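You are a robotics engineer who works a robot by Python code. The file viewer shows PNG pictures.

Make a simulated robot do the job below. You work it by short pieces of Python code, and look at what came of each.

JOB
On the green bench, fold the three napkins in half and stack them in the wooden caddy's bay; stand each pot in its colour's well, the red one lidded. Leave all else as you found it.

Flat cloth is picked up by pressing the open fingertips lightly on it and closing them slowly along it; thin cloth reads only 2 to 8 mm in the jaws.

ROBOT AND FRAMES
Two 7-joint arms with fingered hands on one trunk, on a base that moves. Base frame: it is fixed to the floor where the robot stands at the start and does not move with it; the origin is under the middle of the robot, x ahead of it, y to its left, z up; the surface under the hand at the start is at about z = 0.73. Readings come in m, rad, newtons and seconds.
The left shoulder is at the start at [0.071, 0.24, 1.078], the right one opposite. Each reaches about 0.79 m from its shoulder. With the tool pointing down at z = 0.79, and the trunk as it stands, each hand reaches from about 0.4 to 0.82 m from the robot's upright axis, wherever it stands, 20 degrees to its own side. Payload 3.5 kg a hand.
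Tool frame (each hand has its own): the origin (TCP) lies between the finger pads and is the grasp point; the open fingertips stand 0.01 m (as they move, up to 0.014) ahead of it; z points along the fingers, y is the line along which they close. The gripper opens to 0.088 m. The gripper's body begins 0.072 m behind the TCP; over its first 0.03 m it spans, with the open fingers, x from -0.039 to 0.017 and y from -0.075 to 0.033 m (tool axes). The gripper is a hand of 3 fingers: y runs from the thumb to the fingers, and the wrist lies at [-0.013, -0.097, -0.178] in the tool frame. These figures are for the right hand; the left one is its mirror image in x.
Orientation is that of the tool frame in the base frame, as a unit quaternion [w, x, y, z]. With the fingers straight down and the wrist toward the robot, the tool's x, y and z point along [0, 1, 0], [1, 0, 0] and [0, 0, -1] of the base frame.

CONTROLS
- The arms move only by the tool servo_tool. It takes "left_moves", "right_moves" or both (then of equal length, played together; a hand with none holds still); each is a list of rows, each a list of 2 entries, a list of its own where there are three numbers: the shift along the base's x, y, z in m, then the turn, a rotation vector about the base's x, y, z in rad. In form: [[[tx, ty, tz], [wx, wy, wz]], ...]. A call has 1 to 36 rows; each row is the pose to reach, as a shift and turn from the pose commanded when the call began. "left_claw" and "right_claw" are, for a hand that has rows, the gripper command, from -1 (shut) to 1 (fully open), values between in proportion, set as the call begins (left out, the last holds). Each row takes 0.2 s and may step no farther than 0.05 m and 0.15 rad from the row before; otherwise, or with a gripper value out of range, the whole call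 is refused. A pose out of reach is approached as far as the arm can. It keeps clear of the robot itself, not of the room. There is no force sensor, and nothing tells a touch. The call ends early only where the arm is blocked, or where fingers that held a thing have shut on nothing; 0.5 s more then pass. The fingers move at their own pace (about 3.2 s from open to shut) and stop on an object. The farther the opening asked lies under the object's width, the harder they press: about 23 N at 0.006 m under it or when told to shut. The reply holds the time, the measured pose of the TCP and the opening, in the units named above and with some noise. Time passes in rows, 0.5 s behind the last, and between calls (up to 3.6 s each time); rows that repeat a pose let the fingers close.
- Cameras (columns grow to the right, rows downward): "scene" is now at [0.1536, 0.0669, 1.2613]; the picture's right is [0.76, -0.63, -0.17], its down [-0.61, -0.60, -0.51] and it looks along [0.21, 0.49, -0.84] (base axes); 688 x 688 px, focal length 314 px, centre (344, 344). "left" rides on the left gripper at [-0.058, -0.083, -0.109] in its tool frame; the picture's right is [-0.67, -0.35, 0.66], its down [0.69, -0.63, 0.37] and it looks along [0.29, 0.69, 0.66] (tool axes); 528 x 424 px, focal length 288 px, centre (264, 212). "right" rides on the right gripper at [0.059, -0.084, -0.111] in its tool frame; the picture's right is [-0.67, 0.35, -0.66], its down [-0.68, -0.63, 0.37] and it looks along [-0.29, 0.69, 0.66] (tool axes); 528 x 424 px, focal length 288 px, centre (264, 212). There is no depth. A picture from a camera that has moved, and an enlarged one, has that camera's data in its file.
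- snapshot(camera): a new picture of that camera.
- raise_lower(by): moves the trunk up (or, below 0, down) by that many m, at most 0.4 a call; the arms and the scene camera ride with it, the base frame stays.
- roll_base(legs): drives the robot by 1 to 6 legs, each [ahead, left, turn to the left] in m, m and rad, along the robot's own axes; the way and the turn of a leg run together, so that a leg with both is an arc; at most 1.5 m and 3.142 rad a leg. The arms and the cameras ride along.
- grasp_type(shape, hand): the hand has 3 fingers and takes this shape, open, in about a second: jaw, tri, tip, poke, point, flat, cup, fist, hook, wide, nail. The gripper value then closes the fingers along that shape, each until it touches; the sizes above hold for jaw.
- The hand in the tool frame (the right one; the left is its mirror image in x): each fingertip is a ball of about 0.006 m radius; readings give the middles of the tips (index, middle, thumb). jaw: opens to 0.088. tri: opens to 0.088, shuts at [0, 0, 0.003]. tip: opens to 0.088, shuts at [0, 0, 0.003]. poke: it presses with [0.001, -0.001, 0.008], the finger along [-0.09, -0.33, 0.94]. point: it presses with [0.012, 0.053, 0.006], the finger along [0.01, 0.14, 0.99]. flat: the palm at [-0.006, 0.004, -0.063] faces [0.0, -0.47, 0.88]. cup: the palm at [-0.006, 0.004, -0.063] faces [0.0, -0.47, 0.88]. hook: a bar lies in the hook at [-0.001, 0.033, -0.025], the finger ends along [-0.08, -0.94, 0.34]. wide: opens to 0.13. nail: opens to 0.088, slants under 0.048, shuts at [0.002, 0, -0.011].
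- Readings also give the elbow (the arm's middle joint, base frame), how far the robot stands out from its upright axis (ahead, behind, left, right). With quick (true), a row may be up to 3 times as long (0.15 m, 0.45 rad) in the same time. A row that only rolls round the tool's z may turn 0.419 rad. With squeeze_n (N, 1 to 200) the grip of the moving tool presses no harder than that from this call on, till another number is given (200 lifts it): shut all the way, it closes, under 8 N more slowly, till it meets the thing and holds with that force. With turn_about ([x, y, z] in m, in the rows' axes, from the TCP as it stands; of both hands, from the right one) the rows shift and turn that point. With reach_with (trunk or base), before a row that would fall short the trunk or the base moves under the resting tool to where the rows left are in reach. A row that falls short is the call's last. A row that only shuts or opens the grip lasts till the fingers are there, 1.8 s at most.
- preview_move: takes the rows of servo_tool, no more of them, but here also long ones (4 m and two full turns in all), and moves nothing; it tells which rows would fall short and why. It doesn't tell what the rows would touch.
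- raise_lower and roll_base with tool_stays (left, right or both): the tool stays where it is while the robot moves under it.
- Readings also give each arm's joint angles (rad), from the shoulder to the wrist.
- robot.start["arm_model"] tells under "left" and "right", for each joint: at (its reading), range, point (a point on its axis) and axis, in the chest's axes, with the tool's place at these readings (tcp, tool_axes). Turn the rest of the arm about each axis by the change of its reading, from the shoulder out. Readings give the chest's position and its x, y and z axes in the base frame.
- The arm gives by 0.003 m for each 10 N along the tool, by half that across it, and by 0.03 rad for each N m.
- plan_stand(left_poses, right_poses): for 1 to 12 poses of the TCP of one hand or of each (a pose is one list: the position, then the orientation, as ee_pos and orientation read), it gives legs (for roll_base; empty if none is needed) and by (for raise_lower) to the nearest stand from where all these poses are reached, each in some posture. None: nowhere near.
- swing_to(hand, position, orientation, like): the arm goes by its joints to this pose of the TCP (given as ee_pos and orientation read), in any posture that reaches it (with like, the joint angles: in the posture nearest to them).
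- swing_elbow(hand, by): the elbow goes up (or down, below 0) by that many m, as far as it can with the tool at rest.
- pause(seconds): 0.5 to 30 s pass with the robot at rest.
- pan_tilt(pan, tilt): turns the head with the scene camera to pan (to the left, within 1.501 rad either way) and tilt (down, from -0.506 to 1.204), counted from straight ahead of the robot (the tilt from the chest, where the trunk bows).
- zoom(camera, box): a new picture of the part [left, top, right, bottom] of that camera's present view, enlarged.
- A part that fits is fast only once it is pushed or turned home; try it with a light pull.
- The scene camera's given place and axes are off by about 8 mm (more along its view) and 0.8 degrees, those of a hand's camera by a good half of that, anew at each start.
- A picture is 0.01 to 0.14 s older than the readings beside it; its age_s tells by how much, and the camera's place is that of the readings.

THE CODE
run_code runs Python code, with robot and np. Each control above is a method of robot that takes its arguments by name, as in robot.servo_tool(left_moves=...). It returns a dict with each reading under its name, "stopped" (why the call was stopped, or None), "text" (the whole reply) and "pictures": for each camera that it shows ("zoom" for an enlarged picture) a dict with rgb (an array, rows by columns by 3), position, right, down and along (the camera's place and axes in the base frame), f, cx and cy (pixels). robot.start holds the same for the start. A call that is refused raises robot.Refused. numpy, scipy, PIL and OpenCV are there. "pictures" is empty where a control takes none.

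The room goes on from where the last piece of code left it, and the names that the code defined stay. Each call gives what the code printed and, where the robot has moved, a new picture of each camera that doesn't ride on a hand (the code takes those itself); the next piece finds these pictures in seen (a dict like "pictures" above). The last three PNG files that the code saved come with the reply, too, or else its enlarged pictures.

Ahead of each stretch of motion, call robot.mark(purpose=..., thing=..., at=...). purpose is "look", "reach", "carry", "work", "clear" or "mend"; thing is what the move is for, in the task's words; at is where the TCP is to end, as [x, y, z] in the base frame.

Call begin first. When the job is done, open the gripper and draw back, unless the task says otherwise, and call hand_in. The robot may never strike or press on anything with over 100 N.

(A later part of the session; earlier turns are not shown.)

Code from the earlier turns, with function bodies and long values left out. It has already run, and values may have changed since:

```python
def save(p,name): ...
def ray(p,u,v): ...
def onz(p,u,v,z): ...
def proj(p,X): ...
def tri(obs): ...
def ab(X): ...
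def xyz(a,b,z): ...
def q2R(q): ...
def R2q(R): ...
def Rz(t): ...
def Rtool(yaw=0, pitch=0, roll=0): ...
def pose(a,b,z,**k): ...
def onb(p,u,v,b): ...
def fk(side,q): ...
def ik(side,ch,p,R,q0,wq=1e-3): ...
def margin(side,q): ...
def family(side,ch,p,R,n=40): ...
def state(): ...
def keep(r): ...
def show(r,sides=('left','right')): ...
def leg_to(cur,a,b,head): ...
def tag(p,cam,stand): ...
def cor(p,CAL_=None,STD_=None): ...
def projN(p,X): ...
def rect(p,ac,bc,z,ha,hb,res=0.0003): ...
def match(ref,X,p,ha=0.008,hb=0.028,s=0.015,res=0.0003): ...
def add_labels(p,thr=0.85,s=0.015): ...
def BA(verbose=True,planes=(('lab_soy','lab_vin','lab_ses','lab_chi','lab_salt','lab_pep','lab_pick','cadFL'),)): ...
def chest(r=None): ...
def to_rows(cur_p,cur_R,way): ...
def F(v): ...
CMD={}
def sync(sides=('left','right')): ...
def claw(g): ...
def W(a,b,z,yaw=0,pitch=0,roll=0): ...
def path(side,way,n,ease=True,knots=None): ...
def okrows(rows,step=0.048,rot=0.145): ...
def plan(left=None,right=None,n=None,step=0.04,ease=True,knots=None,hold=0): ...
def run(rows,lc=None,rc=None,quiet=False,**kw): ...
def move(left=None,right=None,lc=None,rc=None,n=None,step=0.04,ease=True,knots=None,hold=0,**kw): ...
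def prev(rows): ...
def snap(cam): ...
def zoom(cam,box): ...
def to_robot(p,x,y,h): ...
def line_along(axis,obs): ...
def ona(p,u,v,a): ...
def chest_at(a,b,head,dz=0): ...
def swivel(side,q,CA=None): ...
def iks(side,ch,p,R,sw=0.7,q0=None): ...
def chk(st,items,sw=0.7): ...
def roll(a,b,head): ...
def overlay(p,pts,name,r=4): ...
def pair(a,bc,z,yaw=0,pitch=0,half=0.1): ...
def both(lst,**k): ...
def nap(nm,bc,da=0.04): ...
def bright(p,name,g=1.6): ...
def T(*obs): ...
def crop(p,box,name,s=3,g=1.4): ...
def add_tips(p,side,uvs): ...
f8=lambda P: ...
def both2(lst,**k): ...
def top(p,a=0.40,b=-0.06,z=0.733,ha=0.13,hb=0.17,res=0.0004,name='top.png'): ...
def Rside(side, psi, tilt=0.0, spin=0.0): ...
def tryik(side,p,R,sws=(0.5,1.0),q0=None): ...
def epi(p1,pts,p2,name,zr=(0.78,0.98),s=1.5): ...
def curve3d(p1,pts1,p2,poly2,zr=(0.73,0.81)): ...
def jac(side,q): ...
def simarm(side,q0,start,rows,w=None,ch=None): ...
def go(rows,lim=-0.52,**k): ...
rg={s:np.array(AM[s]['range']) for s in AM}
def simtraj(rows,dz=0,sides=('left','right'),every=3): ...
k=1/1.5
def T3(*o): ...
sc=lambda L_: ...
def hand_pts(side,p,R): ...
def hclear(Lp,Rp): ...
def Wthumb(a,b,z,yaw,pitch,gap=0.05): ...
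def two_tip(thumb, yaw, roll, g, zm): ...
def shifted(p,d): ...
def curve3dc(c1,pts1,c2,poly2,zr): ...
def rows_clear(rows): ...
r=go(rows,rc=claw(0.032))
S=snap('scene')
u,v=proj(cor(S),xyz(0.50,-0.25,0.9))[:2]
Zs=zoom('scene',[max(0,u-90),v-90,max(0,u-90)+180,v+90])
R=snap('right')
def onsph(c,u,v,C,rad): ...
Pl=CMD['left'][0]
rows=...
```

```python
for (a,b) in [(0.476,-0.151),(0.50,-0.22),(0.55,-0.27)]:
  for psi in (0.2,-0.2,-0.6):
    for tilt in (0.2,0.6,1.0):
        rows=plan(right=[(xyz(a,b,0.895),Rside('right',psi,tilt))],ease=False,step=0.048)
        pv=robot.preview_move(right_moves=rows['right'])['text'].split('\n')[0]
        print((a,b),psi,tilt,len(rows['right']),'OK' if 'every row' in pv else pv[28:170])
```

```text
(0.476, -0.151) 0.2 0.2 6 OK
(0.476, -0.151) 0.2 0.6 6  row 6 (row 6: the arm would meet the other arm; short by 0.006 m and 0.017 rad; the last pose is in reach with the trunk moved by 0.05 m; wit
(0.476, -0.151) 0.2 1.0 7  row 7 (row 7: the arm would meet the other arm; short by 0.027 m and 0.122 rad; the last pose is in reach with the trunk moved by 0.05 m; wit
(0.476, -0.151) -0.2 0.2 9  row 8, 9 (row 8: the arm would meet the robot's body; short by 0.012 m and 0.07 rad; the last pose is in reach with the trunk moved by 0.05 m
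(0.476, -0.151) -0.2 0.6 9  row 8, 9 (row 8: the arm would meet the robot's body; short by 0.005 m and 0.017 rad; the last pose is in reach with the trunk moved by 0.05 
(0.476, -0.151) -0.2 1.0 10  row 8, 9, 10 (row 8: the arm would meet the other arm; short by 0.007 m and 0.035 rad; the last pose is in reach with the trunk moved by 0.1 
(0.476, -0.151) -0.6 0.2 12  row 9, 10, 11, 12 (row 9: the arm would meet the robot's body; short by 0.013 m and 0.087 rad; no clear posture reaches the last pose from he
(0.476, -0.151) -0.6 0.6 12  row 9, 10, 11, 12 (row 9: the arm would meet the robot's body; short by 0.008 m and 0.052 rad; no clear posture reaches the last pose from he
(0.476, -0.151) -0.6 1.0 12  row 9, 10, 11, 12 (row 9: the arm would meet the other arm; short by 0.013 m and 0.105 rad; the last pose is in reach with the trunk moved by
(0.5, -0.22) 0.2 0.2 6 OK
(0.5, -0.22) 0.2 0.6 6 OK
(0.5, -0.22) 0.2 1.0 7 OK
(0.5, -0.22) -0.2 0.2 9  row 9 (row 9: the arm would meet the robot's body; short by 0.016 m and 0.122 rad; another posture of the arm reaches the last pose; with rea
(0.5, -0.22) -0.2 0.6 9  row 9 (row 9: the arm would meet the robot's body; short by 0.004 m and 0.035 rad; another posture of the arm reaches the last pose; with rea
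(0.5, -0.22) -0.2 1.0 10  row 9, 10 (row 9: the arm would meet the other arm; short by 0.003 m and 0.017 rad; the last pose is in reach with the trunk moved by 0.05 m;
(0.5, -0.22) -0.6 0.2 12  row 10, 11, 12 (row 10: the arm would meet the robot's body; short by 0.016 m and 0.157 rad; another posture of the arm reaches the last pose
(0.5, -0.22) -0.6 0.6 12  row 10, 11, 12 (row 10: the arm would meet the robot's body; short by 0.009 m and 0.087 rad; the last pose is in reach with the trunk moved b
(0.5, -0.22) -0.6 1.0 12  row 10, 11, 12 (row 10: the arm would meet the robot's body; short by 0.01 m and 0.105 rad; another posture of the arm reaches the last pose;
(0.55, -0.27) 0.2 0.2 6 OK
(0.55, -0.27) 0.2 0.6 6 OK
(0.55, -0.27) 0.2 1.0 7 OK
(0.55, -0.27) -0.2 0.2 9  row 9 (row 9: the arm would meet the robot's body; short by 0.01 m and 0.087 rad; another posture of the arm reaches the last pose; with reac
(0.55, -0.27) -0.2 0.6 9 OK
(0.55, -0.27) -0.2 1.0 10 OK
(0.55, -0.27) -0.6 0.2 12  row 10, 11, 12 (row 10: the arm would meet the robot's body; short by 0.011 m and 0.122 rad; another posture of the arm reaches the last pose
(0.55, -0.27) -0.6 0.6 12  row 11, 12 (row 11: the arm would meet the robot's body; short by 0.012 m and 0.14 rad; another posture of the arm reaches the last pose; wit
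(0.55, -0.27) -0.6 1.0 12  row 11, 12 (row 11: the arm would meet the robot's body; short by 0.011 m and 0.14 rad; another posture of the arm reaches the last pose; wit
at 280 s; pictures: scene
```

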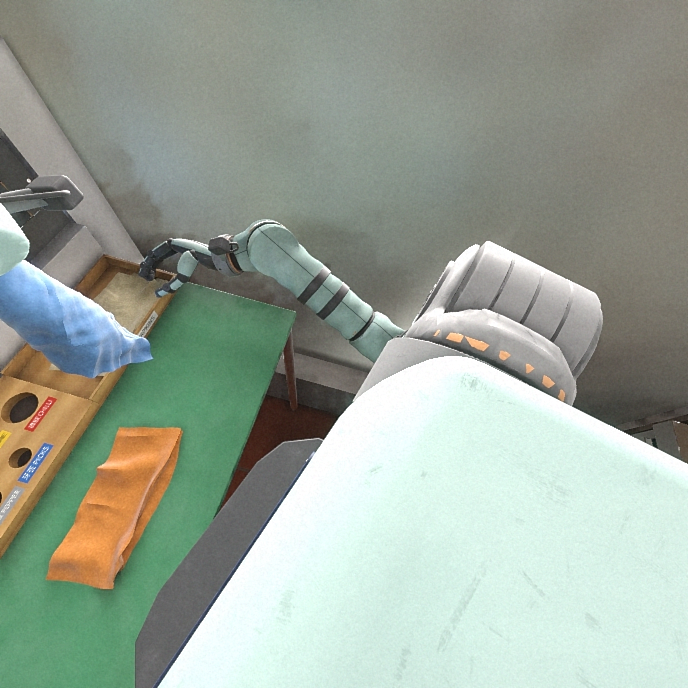

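```python
robot.mark(purpose='reach',thing='blue napkin corner',at=F(xyz(0.48,-0.17,0.885)))
ok=None
for (a,b,yaw,pit) in [(0.55,-0.13,1.15,0.1),(0.55,-0.13,1.05,0.15),(0.55,-0.12,1.0,0.2),(0.55,-0.12,0.9,0.2)]:
    rows=plan(left=[W(a,b,1.10,yaw,pit)],right=[(xyz(0.44,-0.21,0.89),Rside('right',0.35,0.25))],n=13)
    pv=robot.preview_move(left_moves=rows['left'],right_moves=rows['right'])['text'].split('\n')[0]
    print((a,b,yaw,pit),len(rows['left']),pv[:200])
    if 'every row' in pv: ok=rows;break
if ok:
    print(rows_clear(ok)[::3]);simtraj(ok,0,('left','right'),6)
```

```text
(0.55, -0.13, 1.15, 0.1) 13 every row is in reach
[(0.166, 0.249), (0.166, 0.247), (0.195, 0.246), (0.217, 0.248), (0.226, 0.25)]
left 0 [ 0.502 -0.235  1.11 ] [ 1.19 -0.07 -0.61  1.83  0.77 -2.72  2.  ] [0.38  0.003 1.022] m 0.14
left 6 [ 0.527 -0.18   1.105] [ 1.21 -0.46 -0.13  1.52  0.36 -3.08  2.32] [ 0.304 -0.067  1.031] m -0.22
left 12 [ 0.55 -0.13  1.1 ] [ 1.57 -0.61  0.67  1.22 -0.06 -3.16  2.68] [ 0.29  -0.104  1.102] m -0.29
right 0 [ 0.454 -0.368  0.904] [ 0.13  0.31  0.11  1.98  1.29 -1.05  0.97] [ 0.014 -0.379  0.87 ] m 0.53
right 6 [ 0.447 -0.284  0.897] [-0.11 -0.22 -0.05  2.18  0.59 -0.85  1.01] [-0.008 -0.203  0.863] m 0.18
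right 12 [ 0.44 -0.21  0.89] [-0.51 -0.64 -0.38  2.08  0.06 -0.31  0.81] [-0.024 -0.065  0.943] m -0.24
at 280 s; pictures: scene
```

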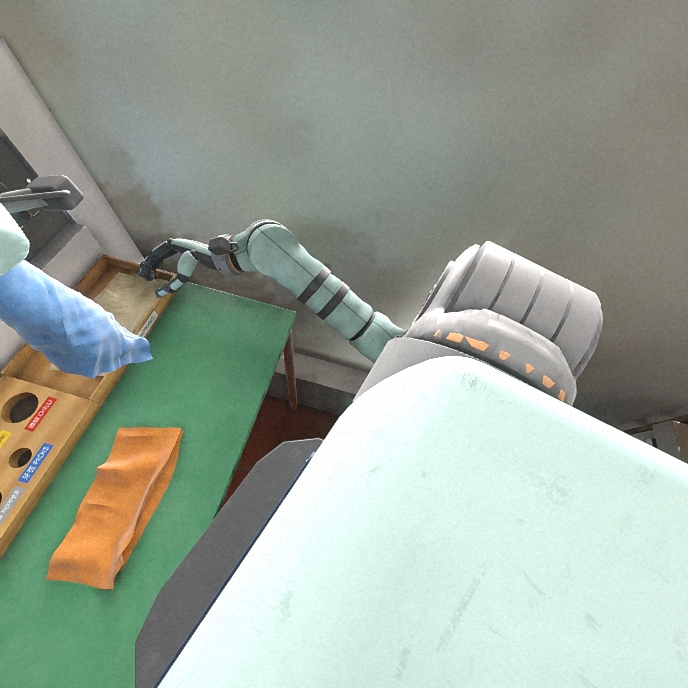

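```python
r=go(ok)
if r:
    R=snap('right'); bright(R,'r.png',1.2)
    S=snap('scene');bright(S,'s.png',1.1)
```

```text
right elbow min b -0.379 end q [-0.51 -0.64 -0.38  2.08  0.06 -0.31  0.81]
left rows 13 err mm [ -50.2 -110.2   10.6] tips [[-0.0049, 0.0042, 0.0041], [0.0096, -0.0034, 0.0022], [-0.0004, -0.0021, 0.0029]]
!! resync left
right rows 13 err mm [  14.  -153.8   15.2] tips [[0.0052, 0.022, 0.003], [-0.0091, 0.0223, 0.0026], [-0.0002, -0.0232, 0.0022]]
!! resync right
STOPPED stopped in row 1 (right hand): the arm was blocked; the commanded pose is now the measured one
left ab [ 0.4998 -0.2402  1.1106] yaw,pitch,roll [-0.201  0.505 -0.001] gap 0.0 elbow [0.359 0.042 1.388] q [2.484, 0.415, -1.948, 1.873, 1.562, -1.56, 2.681]
right ab [ 0.454  -0.3638  0.9052] yaw,pitch,roll [-0.576  0.003  1.165] gap 0.033 elbow [ 0.015 -0.549  1.024] q [0.358, 1.131, -0.63, 1.995, 0.408, -0.25, 2.082]
t 284.4 base [ 0.0418 -0.0325] -0.306 chest [ 0.048  -0.0375  1.161 ] [0.9896, 0.0652, -0.128] out [0.54, 0.26, 0.3, 0.58]
left joints allow a turn about the tool's z of : [1.222, -0.349]
right joints allow a turn about the tool's z of : [2.269, -6.283]
stopped in row 1 (right hand) : the arm was blocked; the commanded pose is now the measured one
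at 285 s; pictures: scene, r.png, s.png
```

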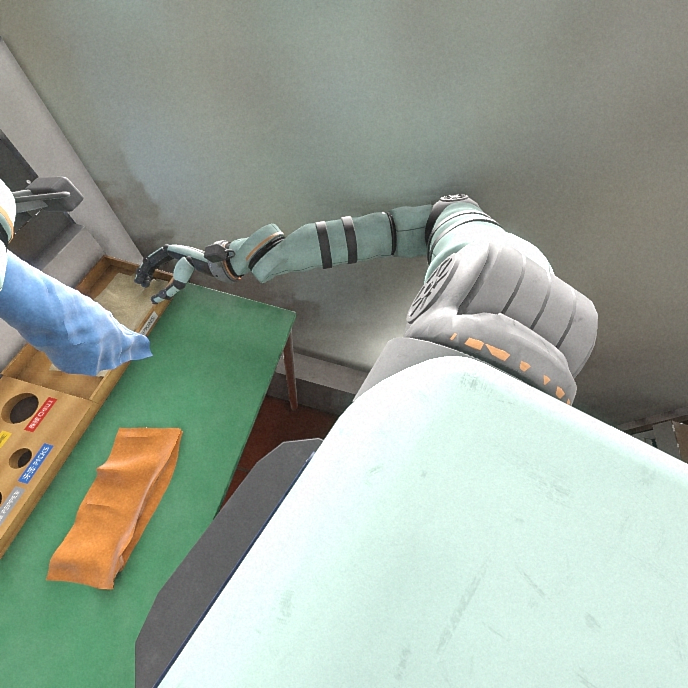

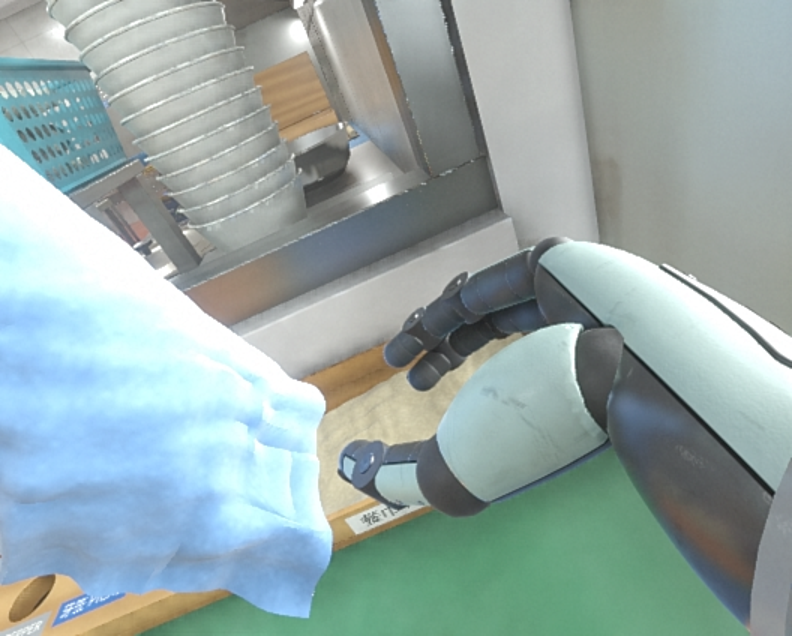

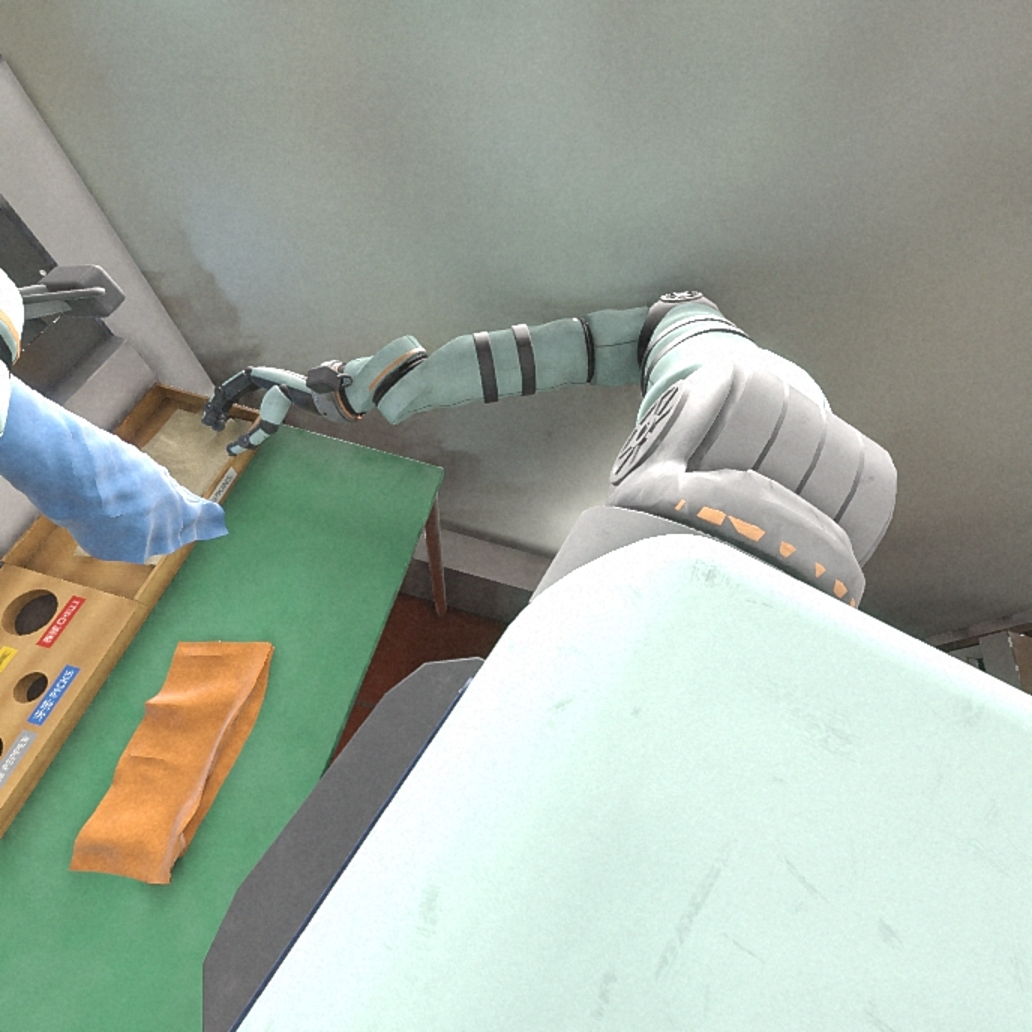

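```python
def margins(rows):
    out={}
    for s in rows:
        o=simarm(s,state()[s+'_joint angles'],CMD[s],rows[s])
        out[s]=(min(np.minimum(q-rg[s][:,0],rg[s][:,1]-q).min() for q,e in o),min(e[1] for q,e in o),o)
    return out
def go(rows,lim=-0.52,mmin=0.08,**k):
    M=margins(rows)
    print({s:('margin %.2f'%v[0],'elbow b min %.3f'%v[1],np.round(v[2][-1][0],2).tolist()) for s,v in M.items()})
    if 'right' in rows and M['right'][1]<lim: print('NOT RUN elbow');return None
    if min(v[0] for v in M.values())<mmin: print('NOT RUN joint margin');return None
    pv=robot.preview_move(**{s+'_moves':r for s,r in rows.items()})
    if 'every row is in reach' not in pv['text'].split('\n')[0]:
        print('NOT RUN',pv['text']);return None
    if len(pv['text'].split('\n')[0])>25: print(pv['text'].split('\n')[0])
    return run(rows,**k)
sync()
print(robot.preview_move(left_moves=ok['left'][:1],right_moves=ok['right'][:1]).keys())
for tgt in [(0.44,-0.25,0.89,1.0,0.4),(0.44,-0.21,0.89,0.6,0.3),(0.44,-0.21,0.89,0.35,0.25)]:
    rows=plan(right=[(xyz(*tgt[:3]),Rside('right',*tgt[3:]))],n=9);print(tgt);simtraj(rows,0,('right',),2)
rows=plan(left=[W(0.55,-0.13,1.10,1.15,0.1)],n=13);simtraj(rows,0,('left',),3)
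```

```text
dict_keys(['stopped', 'text', 'every row is in reach', 'left fingertips at the last pose, as now bent (base frame)', 'right fingertips at the last pose, as now bent (base frame)', 'pictures'])
(0.44, -0.25, 0.89, 1.0, 0.4)
right 0 [ 0.453 -0.356  0.904] [ 0.35  1.11 -0.63  2.01  0.4  -0.28  2.09] [ 0.015 -0.549  1.017] m 0.5
right 2 [ 0.45  -0.33   0.901] [ 0.33  1.04 -0.61  2.06  0.38 -0.37  2.1 ] [ 0.015 -0.538  0.997] m 0.46
right 4 [ 0.446 -0.299  0.897] [ 0.3   0.95 -0.62  2.1   0.34 -0.47  2.11] [ 0.017 -0.522  0.973] m 0.41
right 6 [ 0.442 -0.269  0.893] [ 0.29  0.86 -0.63  2.14  0.29 -0.56  2.11] [ 0.019 -0.504  0.952] m 0.38
right 8 [ 0.44 -0.25  0.89] [ 0.28  0.8  -0.65  2.15  0.26 -0.61  2.12] [ 0.021 -0.491  0.939] m 0.36
(0.44, -0.21, 0.89, 0.6, 0.3)
right 0 [ 0.453 -0.353  0.904] [ 0.32  1.07 -0.59  2.03  0.39 -0.33  2.1 ] [ 0.011 -0.543  1.005] m 0.48
right 2 [ 0.45  -0.319  0.901] [ 0.22  0.87 -0.51  2.12  0.28 -0.55  2.15] [ 0.001 -0.504  0.953] m 0.4
right 4 [ 0.446 -0.276  0.897] [ 0.13  0.61 -0.51  2.18  0.09 -0.74  2.18] [-0.007 -0.44   0.9  ] m 0.33
right 6 [ 0.442 -0.236  0.893] [ 0.05  0.37 -0.55  2.19 -0.13 -0.84  2.2 ] [-0.015 -0.37   0.869] m 0.32
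right 8 [ 0.44 -0.21  0.89] [-0.01  0.22 -0.6   2.17 -0.31 -0.85  2.22] [-0.022 -0.322  0.858] m 0.34
(0.44, -0.21, 0.89, 0.35, 0.25)
right 0 [ 0.453 -0.353  0.904] [ 0.3   1.05 -0.57  2.04  0.37 -0.35  2.11] [ 0.008 -0.539  1.   ] m 0.48
right 2 [ 0.45  -0.319  0.901] [ 0.17  0.78 -0.47  2.14  0.21 -0.62  2.17] [-0.007 -0.483  0.933] m 0.37
right 4 [ 0.446 -0.276  0.897] [ 0.05  0.43 -0.48  2.19 -0.08 -0.81  2.21] [-0.019 -0.389  0.876] m 0.32
right 6 [ 0.442 -0.236  0.893] [-0.06  0.13 -0.55  2.16 -0.46 -0.84  2.27] [-0.03  -0.292  0.857] m 0.35
right 8 [ 0.44 -0.21  0.89] [-0.14 -0.04 -0.61  2.09 -0.75 -0.83  2.38] [-0.035 -0.234  0.861] m 0.36
left 0 [ 0.502 -0.235  1.11 ] [ 2.49  0.41 -1.95  1.85  1.63 -1.58  2.7 ] [0.355 0.035 1.389] m 0.3
left 3 [ 0.513 -0.211  1.108] [ 2.52  0.36 -2.    1.73  1.93 -1.66  2.79] [0.345 0.024 1.391] m 0.21
left 6 [ 0.527 -0.18   1.105] [ 2.52  0.32 -2.09  1.55  2.3  -1.77  2.88] [0.342 0.014 1.387] m 0.13
left 9 [ 0.541 -0.15   1.102] [ 2.49  0.29 -2.19  1.36  2.65 -1.91  2.96] [0.349 0.008 1.376] m 0.04
left 12 [ 0.55 -0.13  1.1 ] [ 2.46  0.29 -2.28  1.23  2.89 -2.03  3.04] [0.358 0.007 1.366] m -0.04
at 287 s; pictures: scene
```

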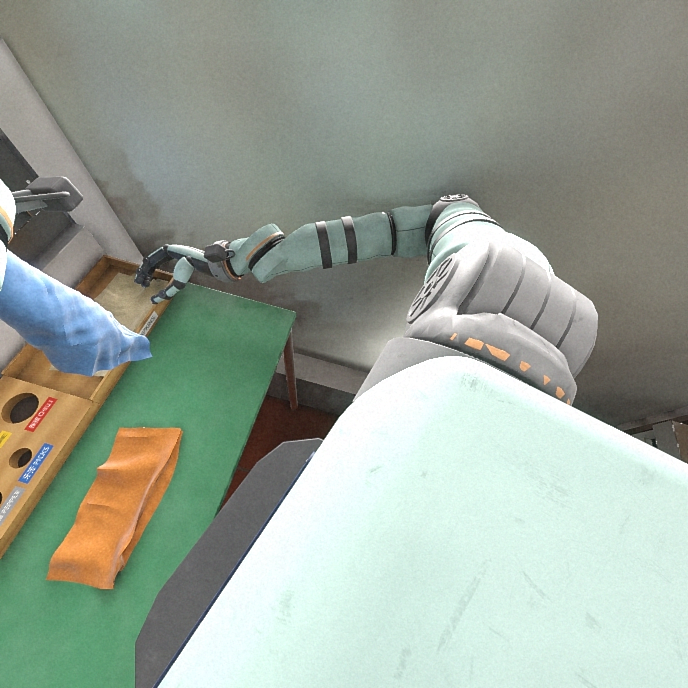

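```python
res=[]
for a in (0.50,0.55):
  for b in (-0.18,-0.12,-0.06):
    for yaw in (1.0,1.3,1.6):
      for pit in (-0.5,-0.25,0.0,0.25):
        rows=plan(left=[W(a,b,1.10,yaw,pit)],ease=False,step=0.048)
        m,e,o=margins(rows)['left'];res.append((yaw,round(m,2),a,b,pit,np.round(o[-1][0],2),np.round(o[-1][1],2)))
for yaw in (1.0,1.3,1.6):
    for x in sorted([x for x in res if x[0]==yaw],key=lambda x:-x[1])[:5]: print(x)
```

```text
(1.0, np.float64(0.23), 0.55, -0.06, -0.5, array([ 2.35,  0.94, -2.04,  1.65,  2.63, -1.61,  2.68]), array([0.41, 0.19, 1.37]))
(1.0, np.float64(0.2), 0.5, -0.06, -0.5, array([ 2.43,  0.98, -2.05,  1.84,  2.62, -1.56,  2.8 ]), array([0.39, 0.2 , 1.39]))
(1.0, np.float64(0.19), 0.55, -0.06, -0.25, array([ 2.44,  0.79, -2.13,  1.65,  2.6 , -1.7 ,  2.81]), array([0.39, 0.15, 1.39]))
(1.0, np.float64(0.17), 0.5, -0.12, -0.5, array([ 2.39,  0.8 , -1.98,  1.67,  2.68, -1.58,  2.83]), array([0.4 , 0.15, 1.38]))
(1.0, np.float64(0.17), 0.55, -0.12, -0.5, array([ 2.31,  0.76, -1.99,  1.47,  2.69, -1.65,  2.72]), array([0.41, 0.14, 1.36]))
(1.3, np.float64(0.05), 0.55, -0.06, -0.5, array([ 2.39,  0.91, -2.1 ,  1.64,  2.7 , -1.61,  2.95]), array([0.4 , 0.19, 1.38]))
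(1.3, np.float64(0.01), 0.55, -0.12, -0.5, array([ 2.35,  0.74, -2.05,  1.47,  2.77, -1.65,  2.99]), array([0.41, 0.13, 1.37]))
(1.3, np.float64(-0.02), 0.55, -0.18, -0.5, array([ 2.3 ,  0.55, -2.  ,  1.23,  2.84, -1.73,  3.02]), array([0.41, 0.08, 1.35]))
(1.3, np.float64(-0.03), 0.55, -0.06, -0.25, array([ 2.46,  0.72, -2.21,  1.57,  2.77, -1.75,  3.03]), array([0.39, 0.13, 1.39]))
(1.3, np.float64(-0.05), 0.5, -0.06, -0.5, array([ 2.47,  0.95, -2.11,  1.84,  2.69, -1.54,  3.06]), array([0.39, 0.2 , 1.4 ]))
(1.6, np.float64(-0.2), 0.55, -0.06, -0.5, array([ 2.43,  0.88, -2.17,  1.63,  2.79, -1.59,  3.21]), array([0.4 , 0.18, 1.39]))
(1.6, np.float64(-0.24), 0.55, -0.12, -0.5, array([ 2.39,  0.7 , -2.11,  1.46,  2.86, -1.64,  3.25]), array([0.4 , 0.12, 1.38]))
(1.6, np.float64(-0.24), 0.55, -0.06, -0.25, array([ 2.48,  0.66, -2.29,  1.49,  2.95, -1.8 ,  3.24]), array([0.38, 0.11, 1.4 ]))
(1.6, np.float64(-0.27), 0.55, -0.06, 0.0, array([ 2.49,  0.43, -2.42,  1.33,  3.13, -2.02,  3.27]), array([0.37, 0.05, 1.39]))
(1.6, np.float64(-0.28), 0.55, -0.18, -0.5, array([ 2.34,  0.52, -2.06,  1.22,  2.94, -1.73,  3.28]), array([0.4 , 0.07, 1.36]))
at 287 s; pictures: none, as the robot has not moved
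```

```python
robot.mark(purpose='reach',thing='blue napkin corner',at=F(xyz(0.48,-0.16,0.885)))
rows=plan(left=[W(0.55,-0.11,1.10,1.03,-0.25)],right=[(xyz(0.45,-0.225,0.89),Rside('right',0.55,0.3))],n=14)
print(rows_clear(rows)[::3]);simtraj(rows,0,('right',),4)
r=go(rows,lim=-0.551)
if r:
    R=snap('right'); bright(R,'r.png',1.2)
    S=snap('scene');bright(S,'s.png',1.1)
```

```text
[(0.163, 0.244), (0.178, 0.247), (0.208, 0.25), (0.225, 0.255), (0.235, 0.259)]
right 0 [ 0.454 -0.358  0.905] [ 0.34  1.1  -0.6   2.01  0.4  -0.3   2.1 ] [ 0.012 -0.547  1.012] m 0.5
right 4 [ 0.453 -0.319  0.9  ] [ 0.21  0.84 -0.5   2.12  0.26 -0.58  2.16] [ 0.001 -0.497  0.946] m 0.4
right 8 [ 0.451 -0.27   0.895] [ 0.11  0.5  -0.5   2.18 -0.   -0.8   2.2 ] [-0.007 -0.41   0.883] m 0.34
right 12 [ 0.45  -0.231  0.891] [ 0.02  0.24 -0.56  2.16 -0.28 -0.87  2.24] [-0.013 -0.331  0.859] m 0.36
right 13 [ 0.45  -0.225  0.89 ] [ 0.01  0.21 -0.57  2.15 -0.32 -0.87  2.25] [-0.015 -0.32   0.857] m 0.36
{'left': ('margin 0.15', 'elbow b min 0.039', [2.4, 0.64, -2.1, 1.47, 2.68, -1.75, 2.85]), 'right': ('margin 0.34', 'elbow b min -0.547', [0.01, 0.21, -0.57, 2.15, -0.32, -0.87, 2.25])}
left rows 14 err mm [-0.3  0.8 -0.6] tips [[-0.0053, 0.0026, 0.0031], [0.01, -0.0044, 0.0023], [-0.0013, -0.0013, 0.0027]]
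right rows 14 err mm [-0.2  0.3  0. ] tips [[0.0052, 0.022, 0.003], [-0.0091, 0.0223, 0.0026], [-0.0002, -0.0232, 0.0022]]
left ab [ 0.5497 -0.1092  1.0994] yaw,pitch,roll [ 1.028 -0.25   0.001] gap 0.0 elbow [0.394 0.105 1.382] q [2.409, 0.63, -2.107, 1.47, 2.686, -1.749, 2.843]
right ab [ 0.4498 -0.2247  0.89  ] yaw,pitch,roll [-1.019 -0.003  1.273] gap 0.033 elbow [-0.014 -0.322  0.859] q [0.014, 0.222, -0.574, 2.147, -0.325, -0.867, 2.271]
t 291.0 base [ 0.0417 -0.0323] -0.308 chest [ 0.0479 -0.0359  1.1612] [0.9897, 0.0648, -0.1274] out [0.57, 0.26, 0.31, 0.36]
left joints allow a turn about the tool's z of : [3.491, -0.175]
right joints allow a turn about the tool's z of : [0.698, -0.698]
at 291 s; pictures: scene, r.png, s.png
```

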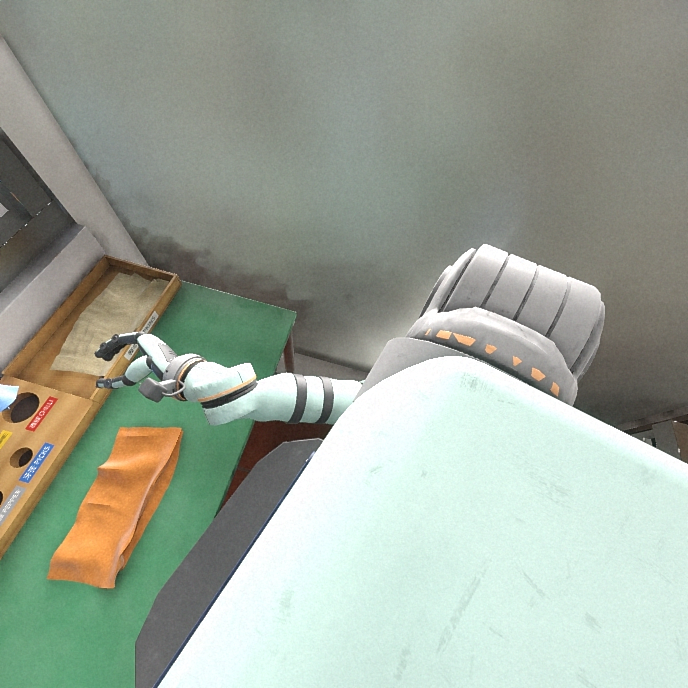

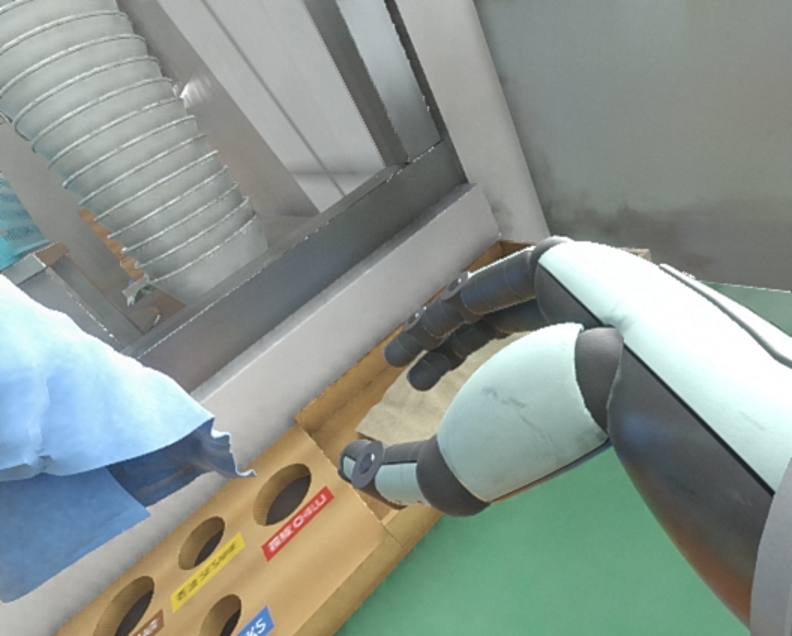

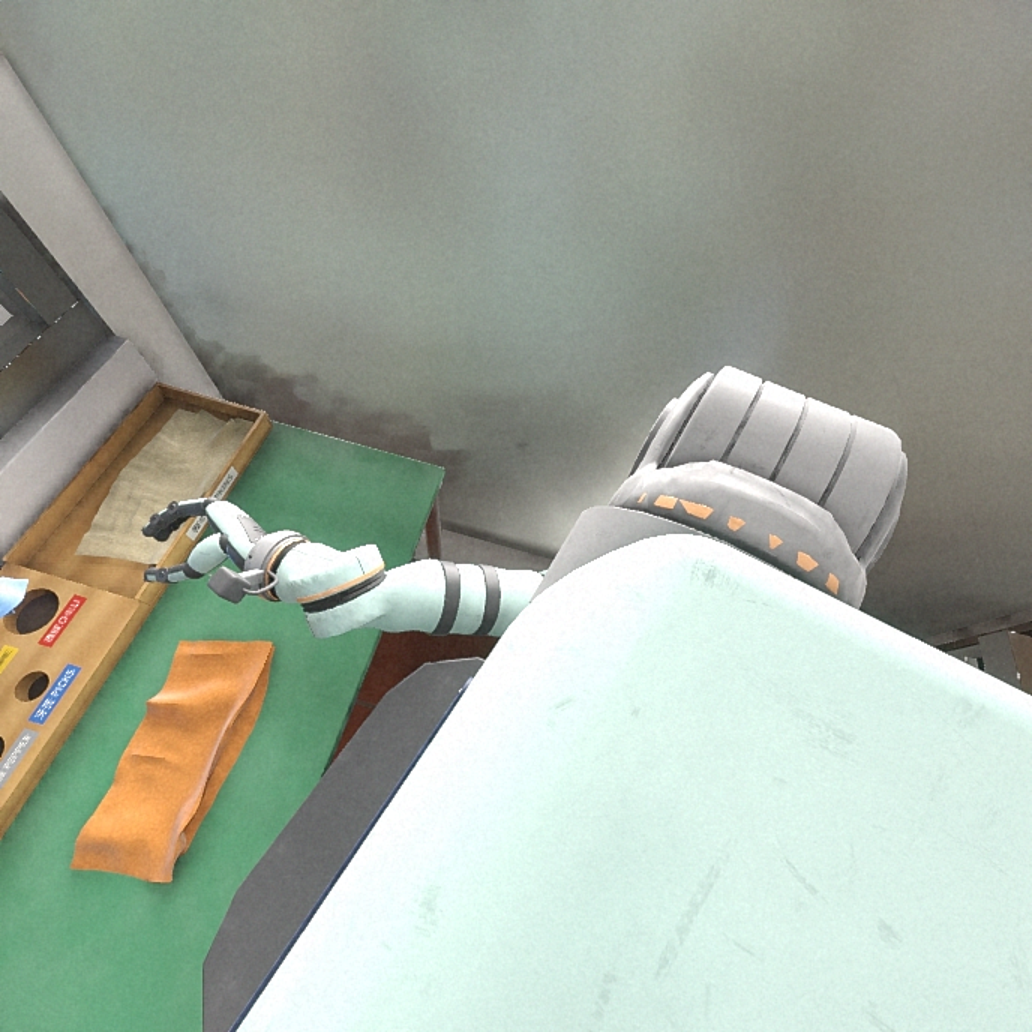

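```python
robot.mark(purpose='look',thing='blue napkin corner',at=F(xyz(0.45,-0.225,0.89)))
r=keep(robot.pan_tilt(pan=-0.3,tilt=0.9))
S=snap('scene');u,v=proj(cor(S),xyz(0.54,-0.11,0.92))[:2]
Zs=zoom('scene',[max(0,u-90),v-90,max(0,u-90)+180,v+90]);bright(Zs,'z.png',1.1)
R=snap('right'); bright(R,'r.png',1.2)
L=snap('left'); bright(L,'l.png',1.2)
```

```text
at 294 s; pictures: scene, z.png, r.png, l.png
```

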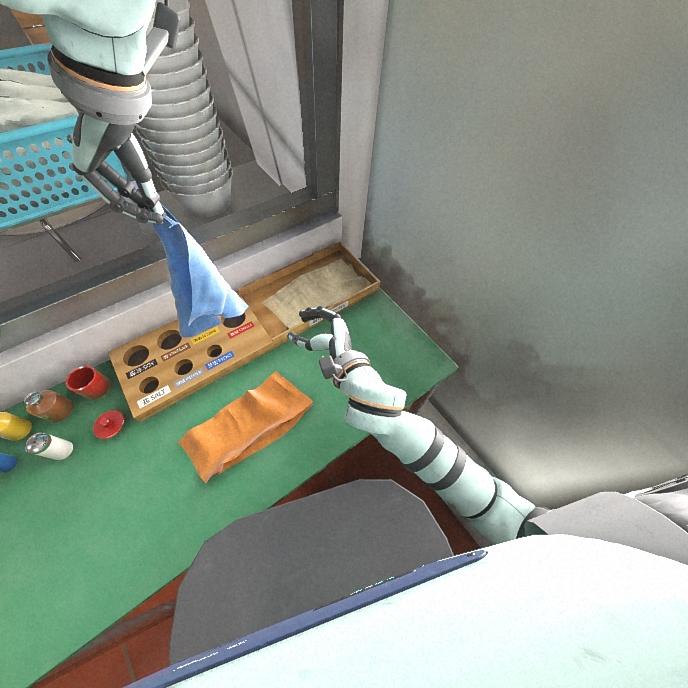

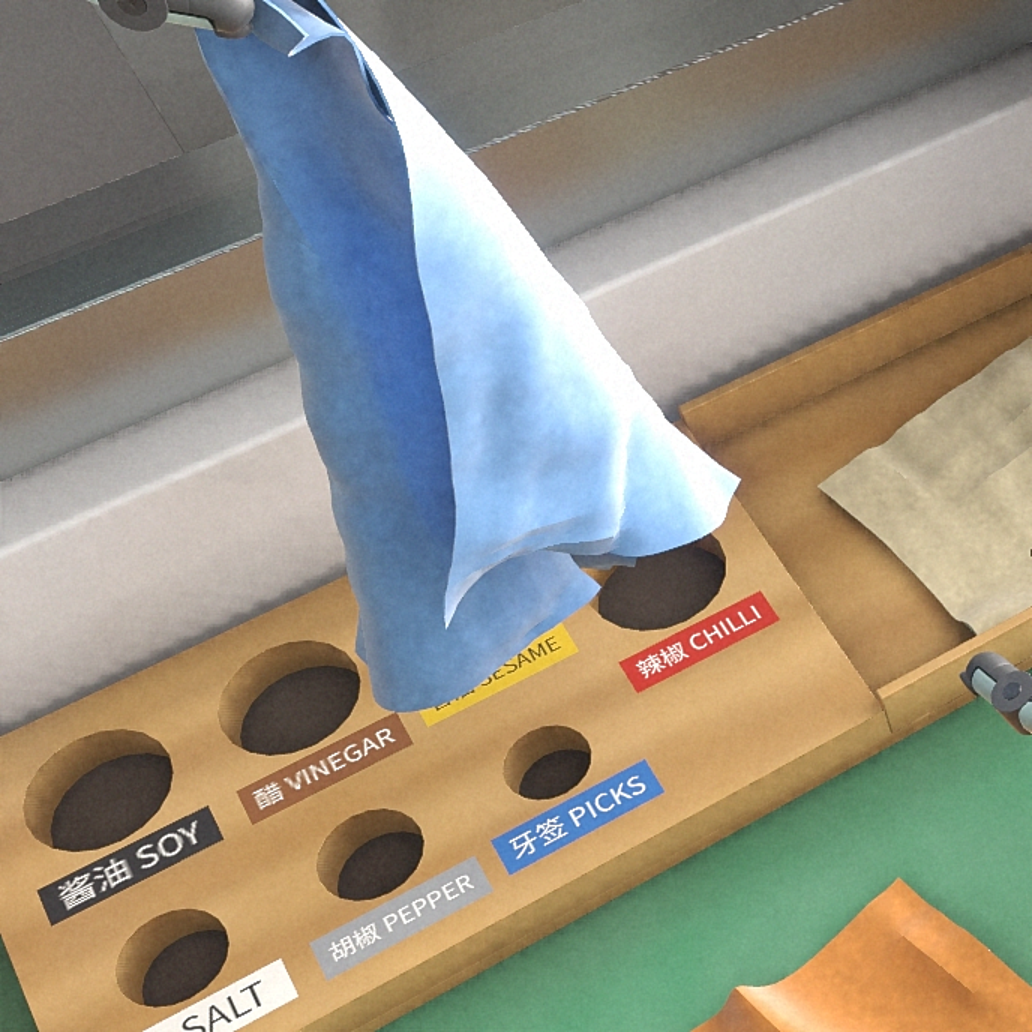

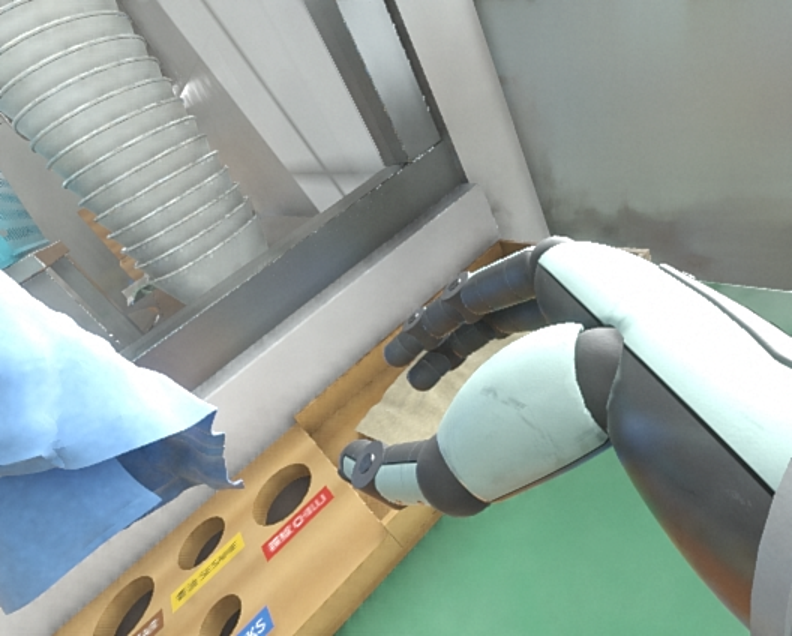

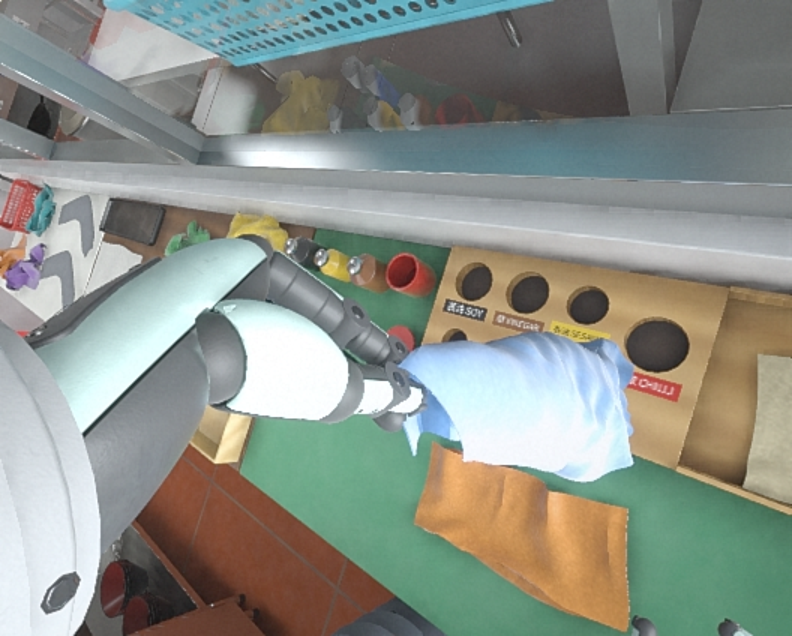

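```python
S=snap('scene');u,v=proj(cor(S),xyz(0.54,-0.11,0.92))[:2]
Zs=zoom('scene',[max(0,u-90),v-90,max(0,u-90)+180,v+90]);bright(Zs,'z.png',1.0)
ZL=zoom('left',[260,200,440,345]); bright(ZL,'zl.png',0.8)
WL1=zoom('left',[280,160,400,256]);WL2=zoom('left',[370,175,490,271]);WL3=zoom('left',[180,140,300,236])
WS1=zoom('scene',[105,300,265,460]);WS2=zoom('scene',[0,350,140,490])
R=snap('right'); bright(R,'r.png',1.0)
print(ab(np.array(ZL['position'])),ab(np.array(Zs['position'])))
```

```text
[ 0.5724 -0.1864  1.2258] [ 0.1573 -0.0967  1.3441]
at 294 s; pictures: z.png, zl.png, r.png
```

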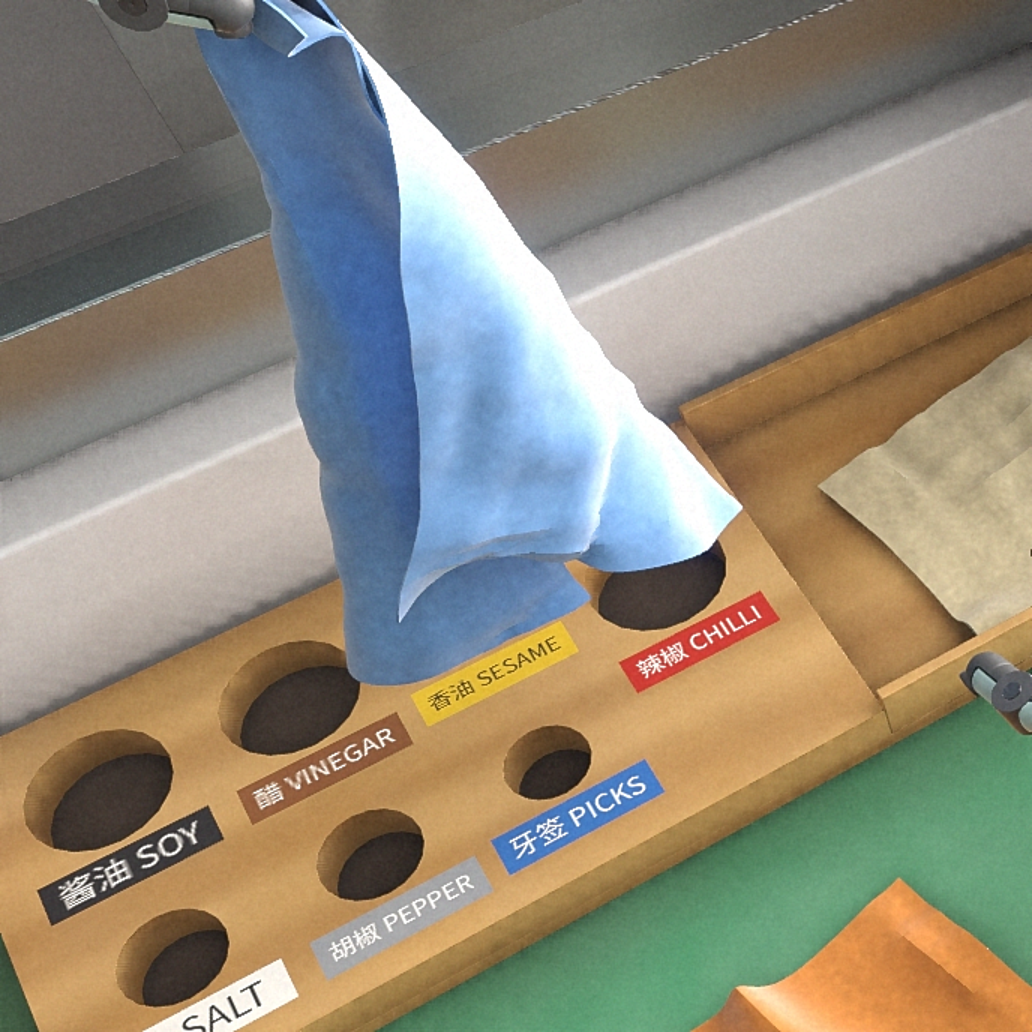

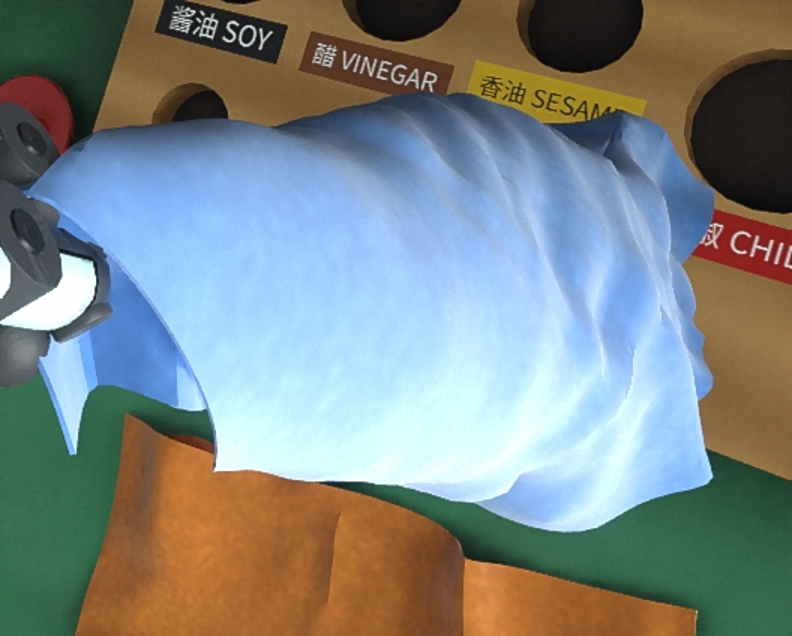

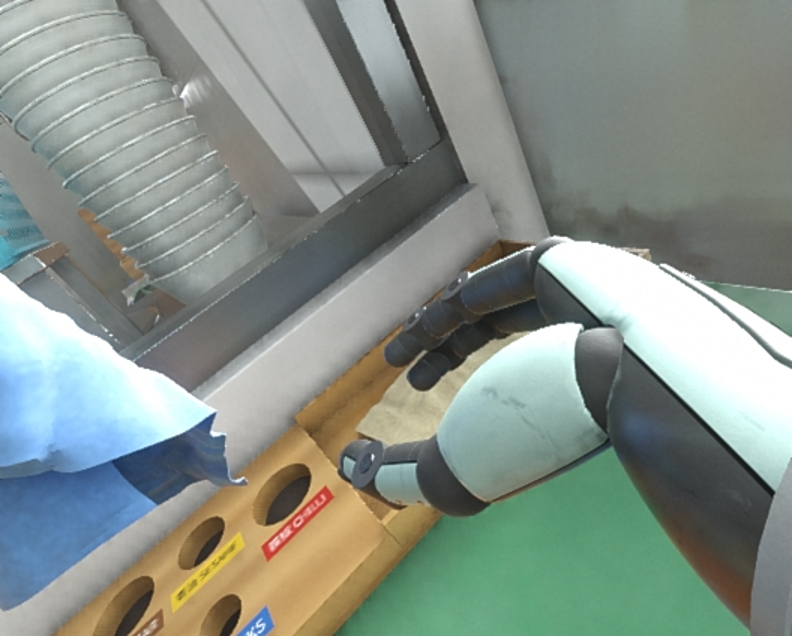

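```python
Pl=CMD['left'][0]
for z in (0.87,0.88,0.89,0.90,0.91):
    X=onz(cor(Zs),401*k,622*k,z);print(np.round(ab(X),3),round(np.linalg.norm(X-Pl),3),np.round(np.array(proj(cor(ZL),X)[:2])*1.5),np.round(np.array(proj(cor(R),X)[:2])*1.5))
print('kink');T3((Zs,742,508),(R,215,411));T3((Zs,742,508),(ZL,712,480))
T3((Zs,590,600),(R,157,505))
T3((Zs,590,550),(R,60,470))
```

```text
[ 0.567 -0.066  0.87 ] 0.235 [359. 199.] [ 50. 558.]
[ 0.559 -0.066  0.88 ] 0.224 [340. 225.] [ 31. 558.]
[ 0.55  -0.067  0.89 ] 0.214 [321. 251.] [ 10. 558.]
[ 0.542 -0.068  0.9  ] 0.205 [301. 279.] [-15. 559.]
[ 0.533 -0.069  0.91 ] 0.195 [279. 308.] [-42. 559.]
kink
[ 0.5325 -0.1698  0.8925] 0.3
[ 0.5331 -0.1713  0.8912] 4.5
[ 0.5486 -0.1182  0.8644] 1.3
[ 0.5176 -0.1212  0.9206] 4.0
at 294 s; pictures: none, as the robot has not moved
```

```python
polyL=sc([(40,200),(90,235),(140,290),(185,360),(210,420),(216,470),(300,478),(400,487),(470,502),(520,522),(560,531),(600,525),(650,500),(712,480),(700,400),(690,330)])
E=curve3d(Zs,sc([(345,35),(385,120),(400,230),(408,330),(420,470),(412,560),(401,622),(430,585),(480,560),(570,556),(620,572),(690,558),(742,508)]),ZL,polyL,zr=(0.84,1.12))
print(np.round(np.cumsum(np.linalg.norm(np.diff([Pl]+E,axis=0),axis=1)),3))
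ZR=zoom('right',[0,240,200,424]);bright(ZR,'zr.png',0.9)
u,v=proj(cor(S),xyz(0.53,-0.12,0.89))[:2]
Z2=zoom('scene',[u-45,v-45,u+45,v+45]);bright(Z2,'z2.png',0.8)
```

```text
(230, 23) [ 0.5415 -0.1263  1.08  ] 1.0
(257, 80) [ 0.5318 -0.1253  1.0645] 0.6
(267, 153) [ 0.5246 -0.1171  1.042 ] 0.5
(272, 220) [ 0.519  -0.108   1.0195] 0.6
(280, 313) [ 0.5101 -0.0944  0.9855] 0.5
(275, 373) [ 0.5082 -0.0815  0.9595] 0.6
(267, 415) [ 0.507  -0.0708  0.941 ] 0.6
(287, 390) [ 0.5021 -0.0822  0.955 ] 0.3
(320, 373) [ 0.5027 -0.0959  0.955 ] 0.8
(380, 371) [ 0.5081 -0.1166  0.935 ] 0.6
(413, 381) [ 0.5087 -0.1267  0.919 ] 0.7
(460, 372) [ 0.51   -0.1463  0.9095] 0.2
(495, 339) [ 0.5292 -0.169   0.8965] 0.4
[0.027 0.045 0.07  0.095 0.133 0.162 0.183 0.202 0.216 0.245 0.264 0.286 0.318]
at 294 s; pictures: zr.png, z2.png
```

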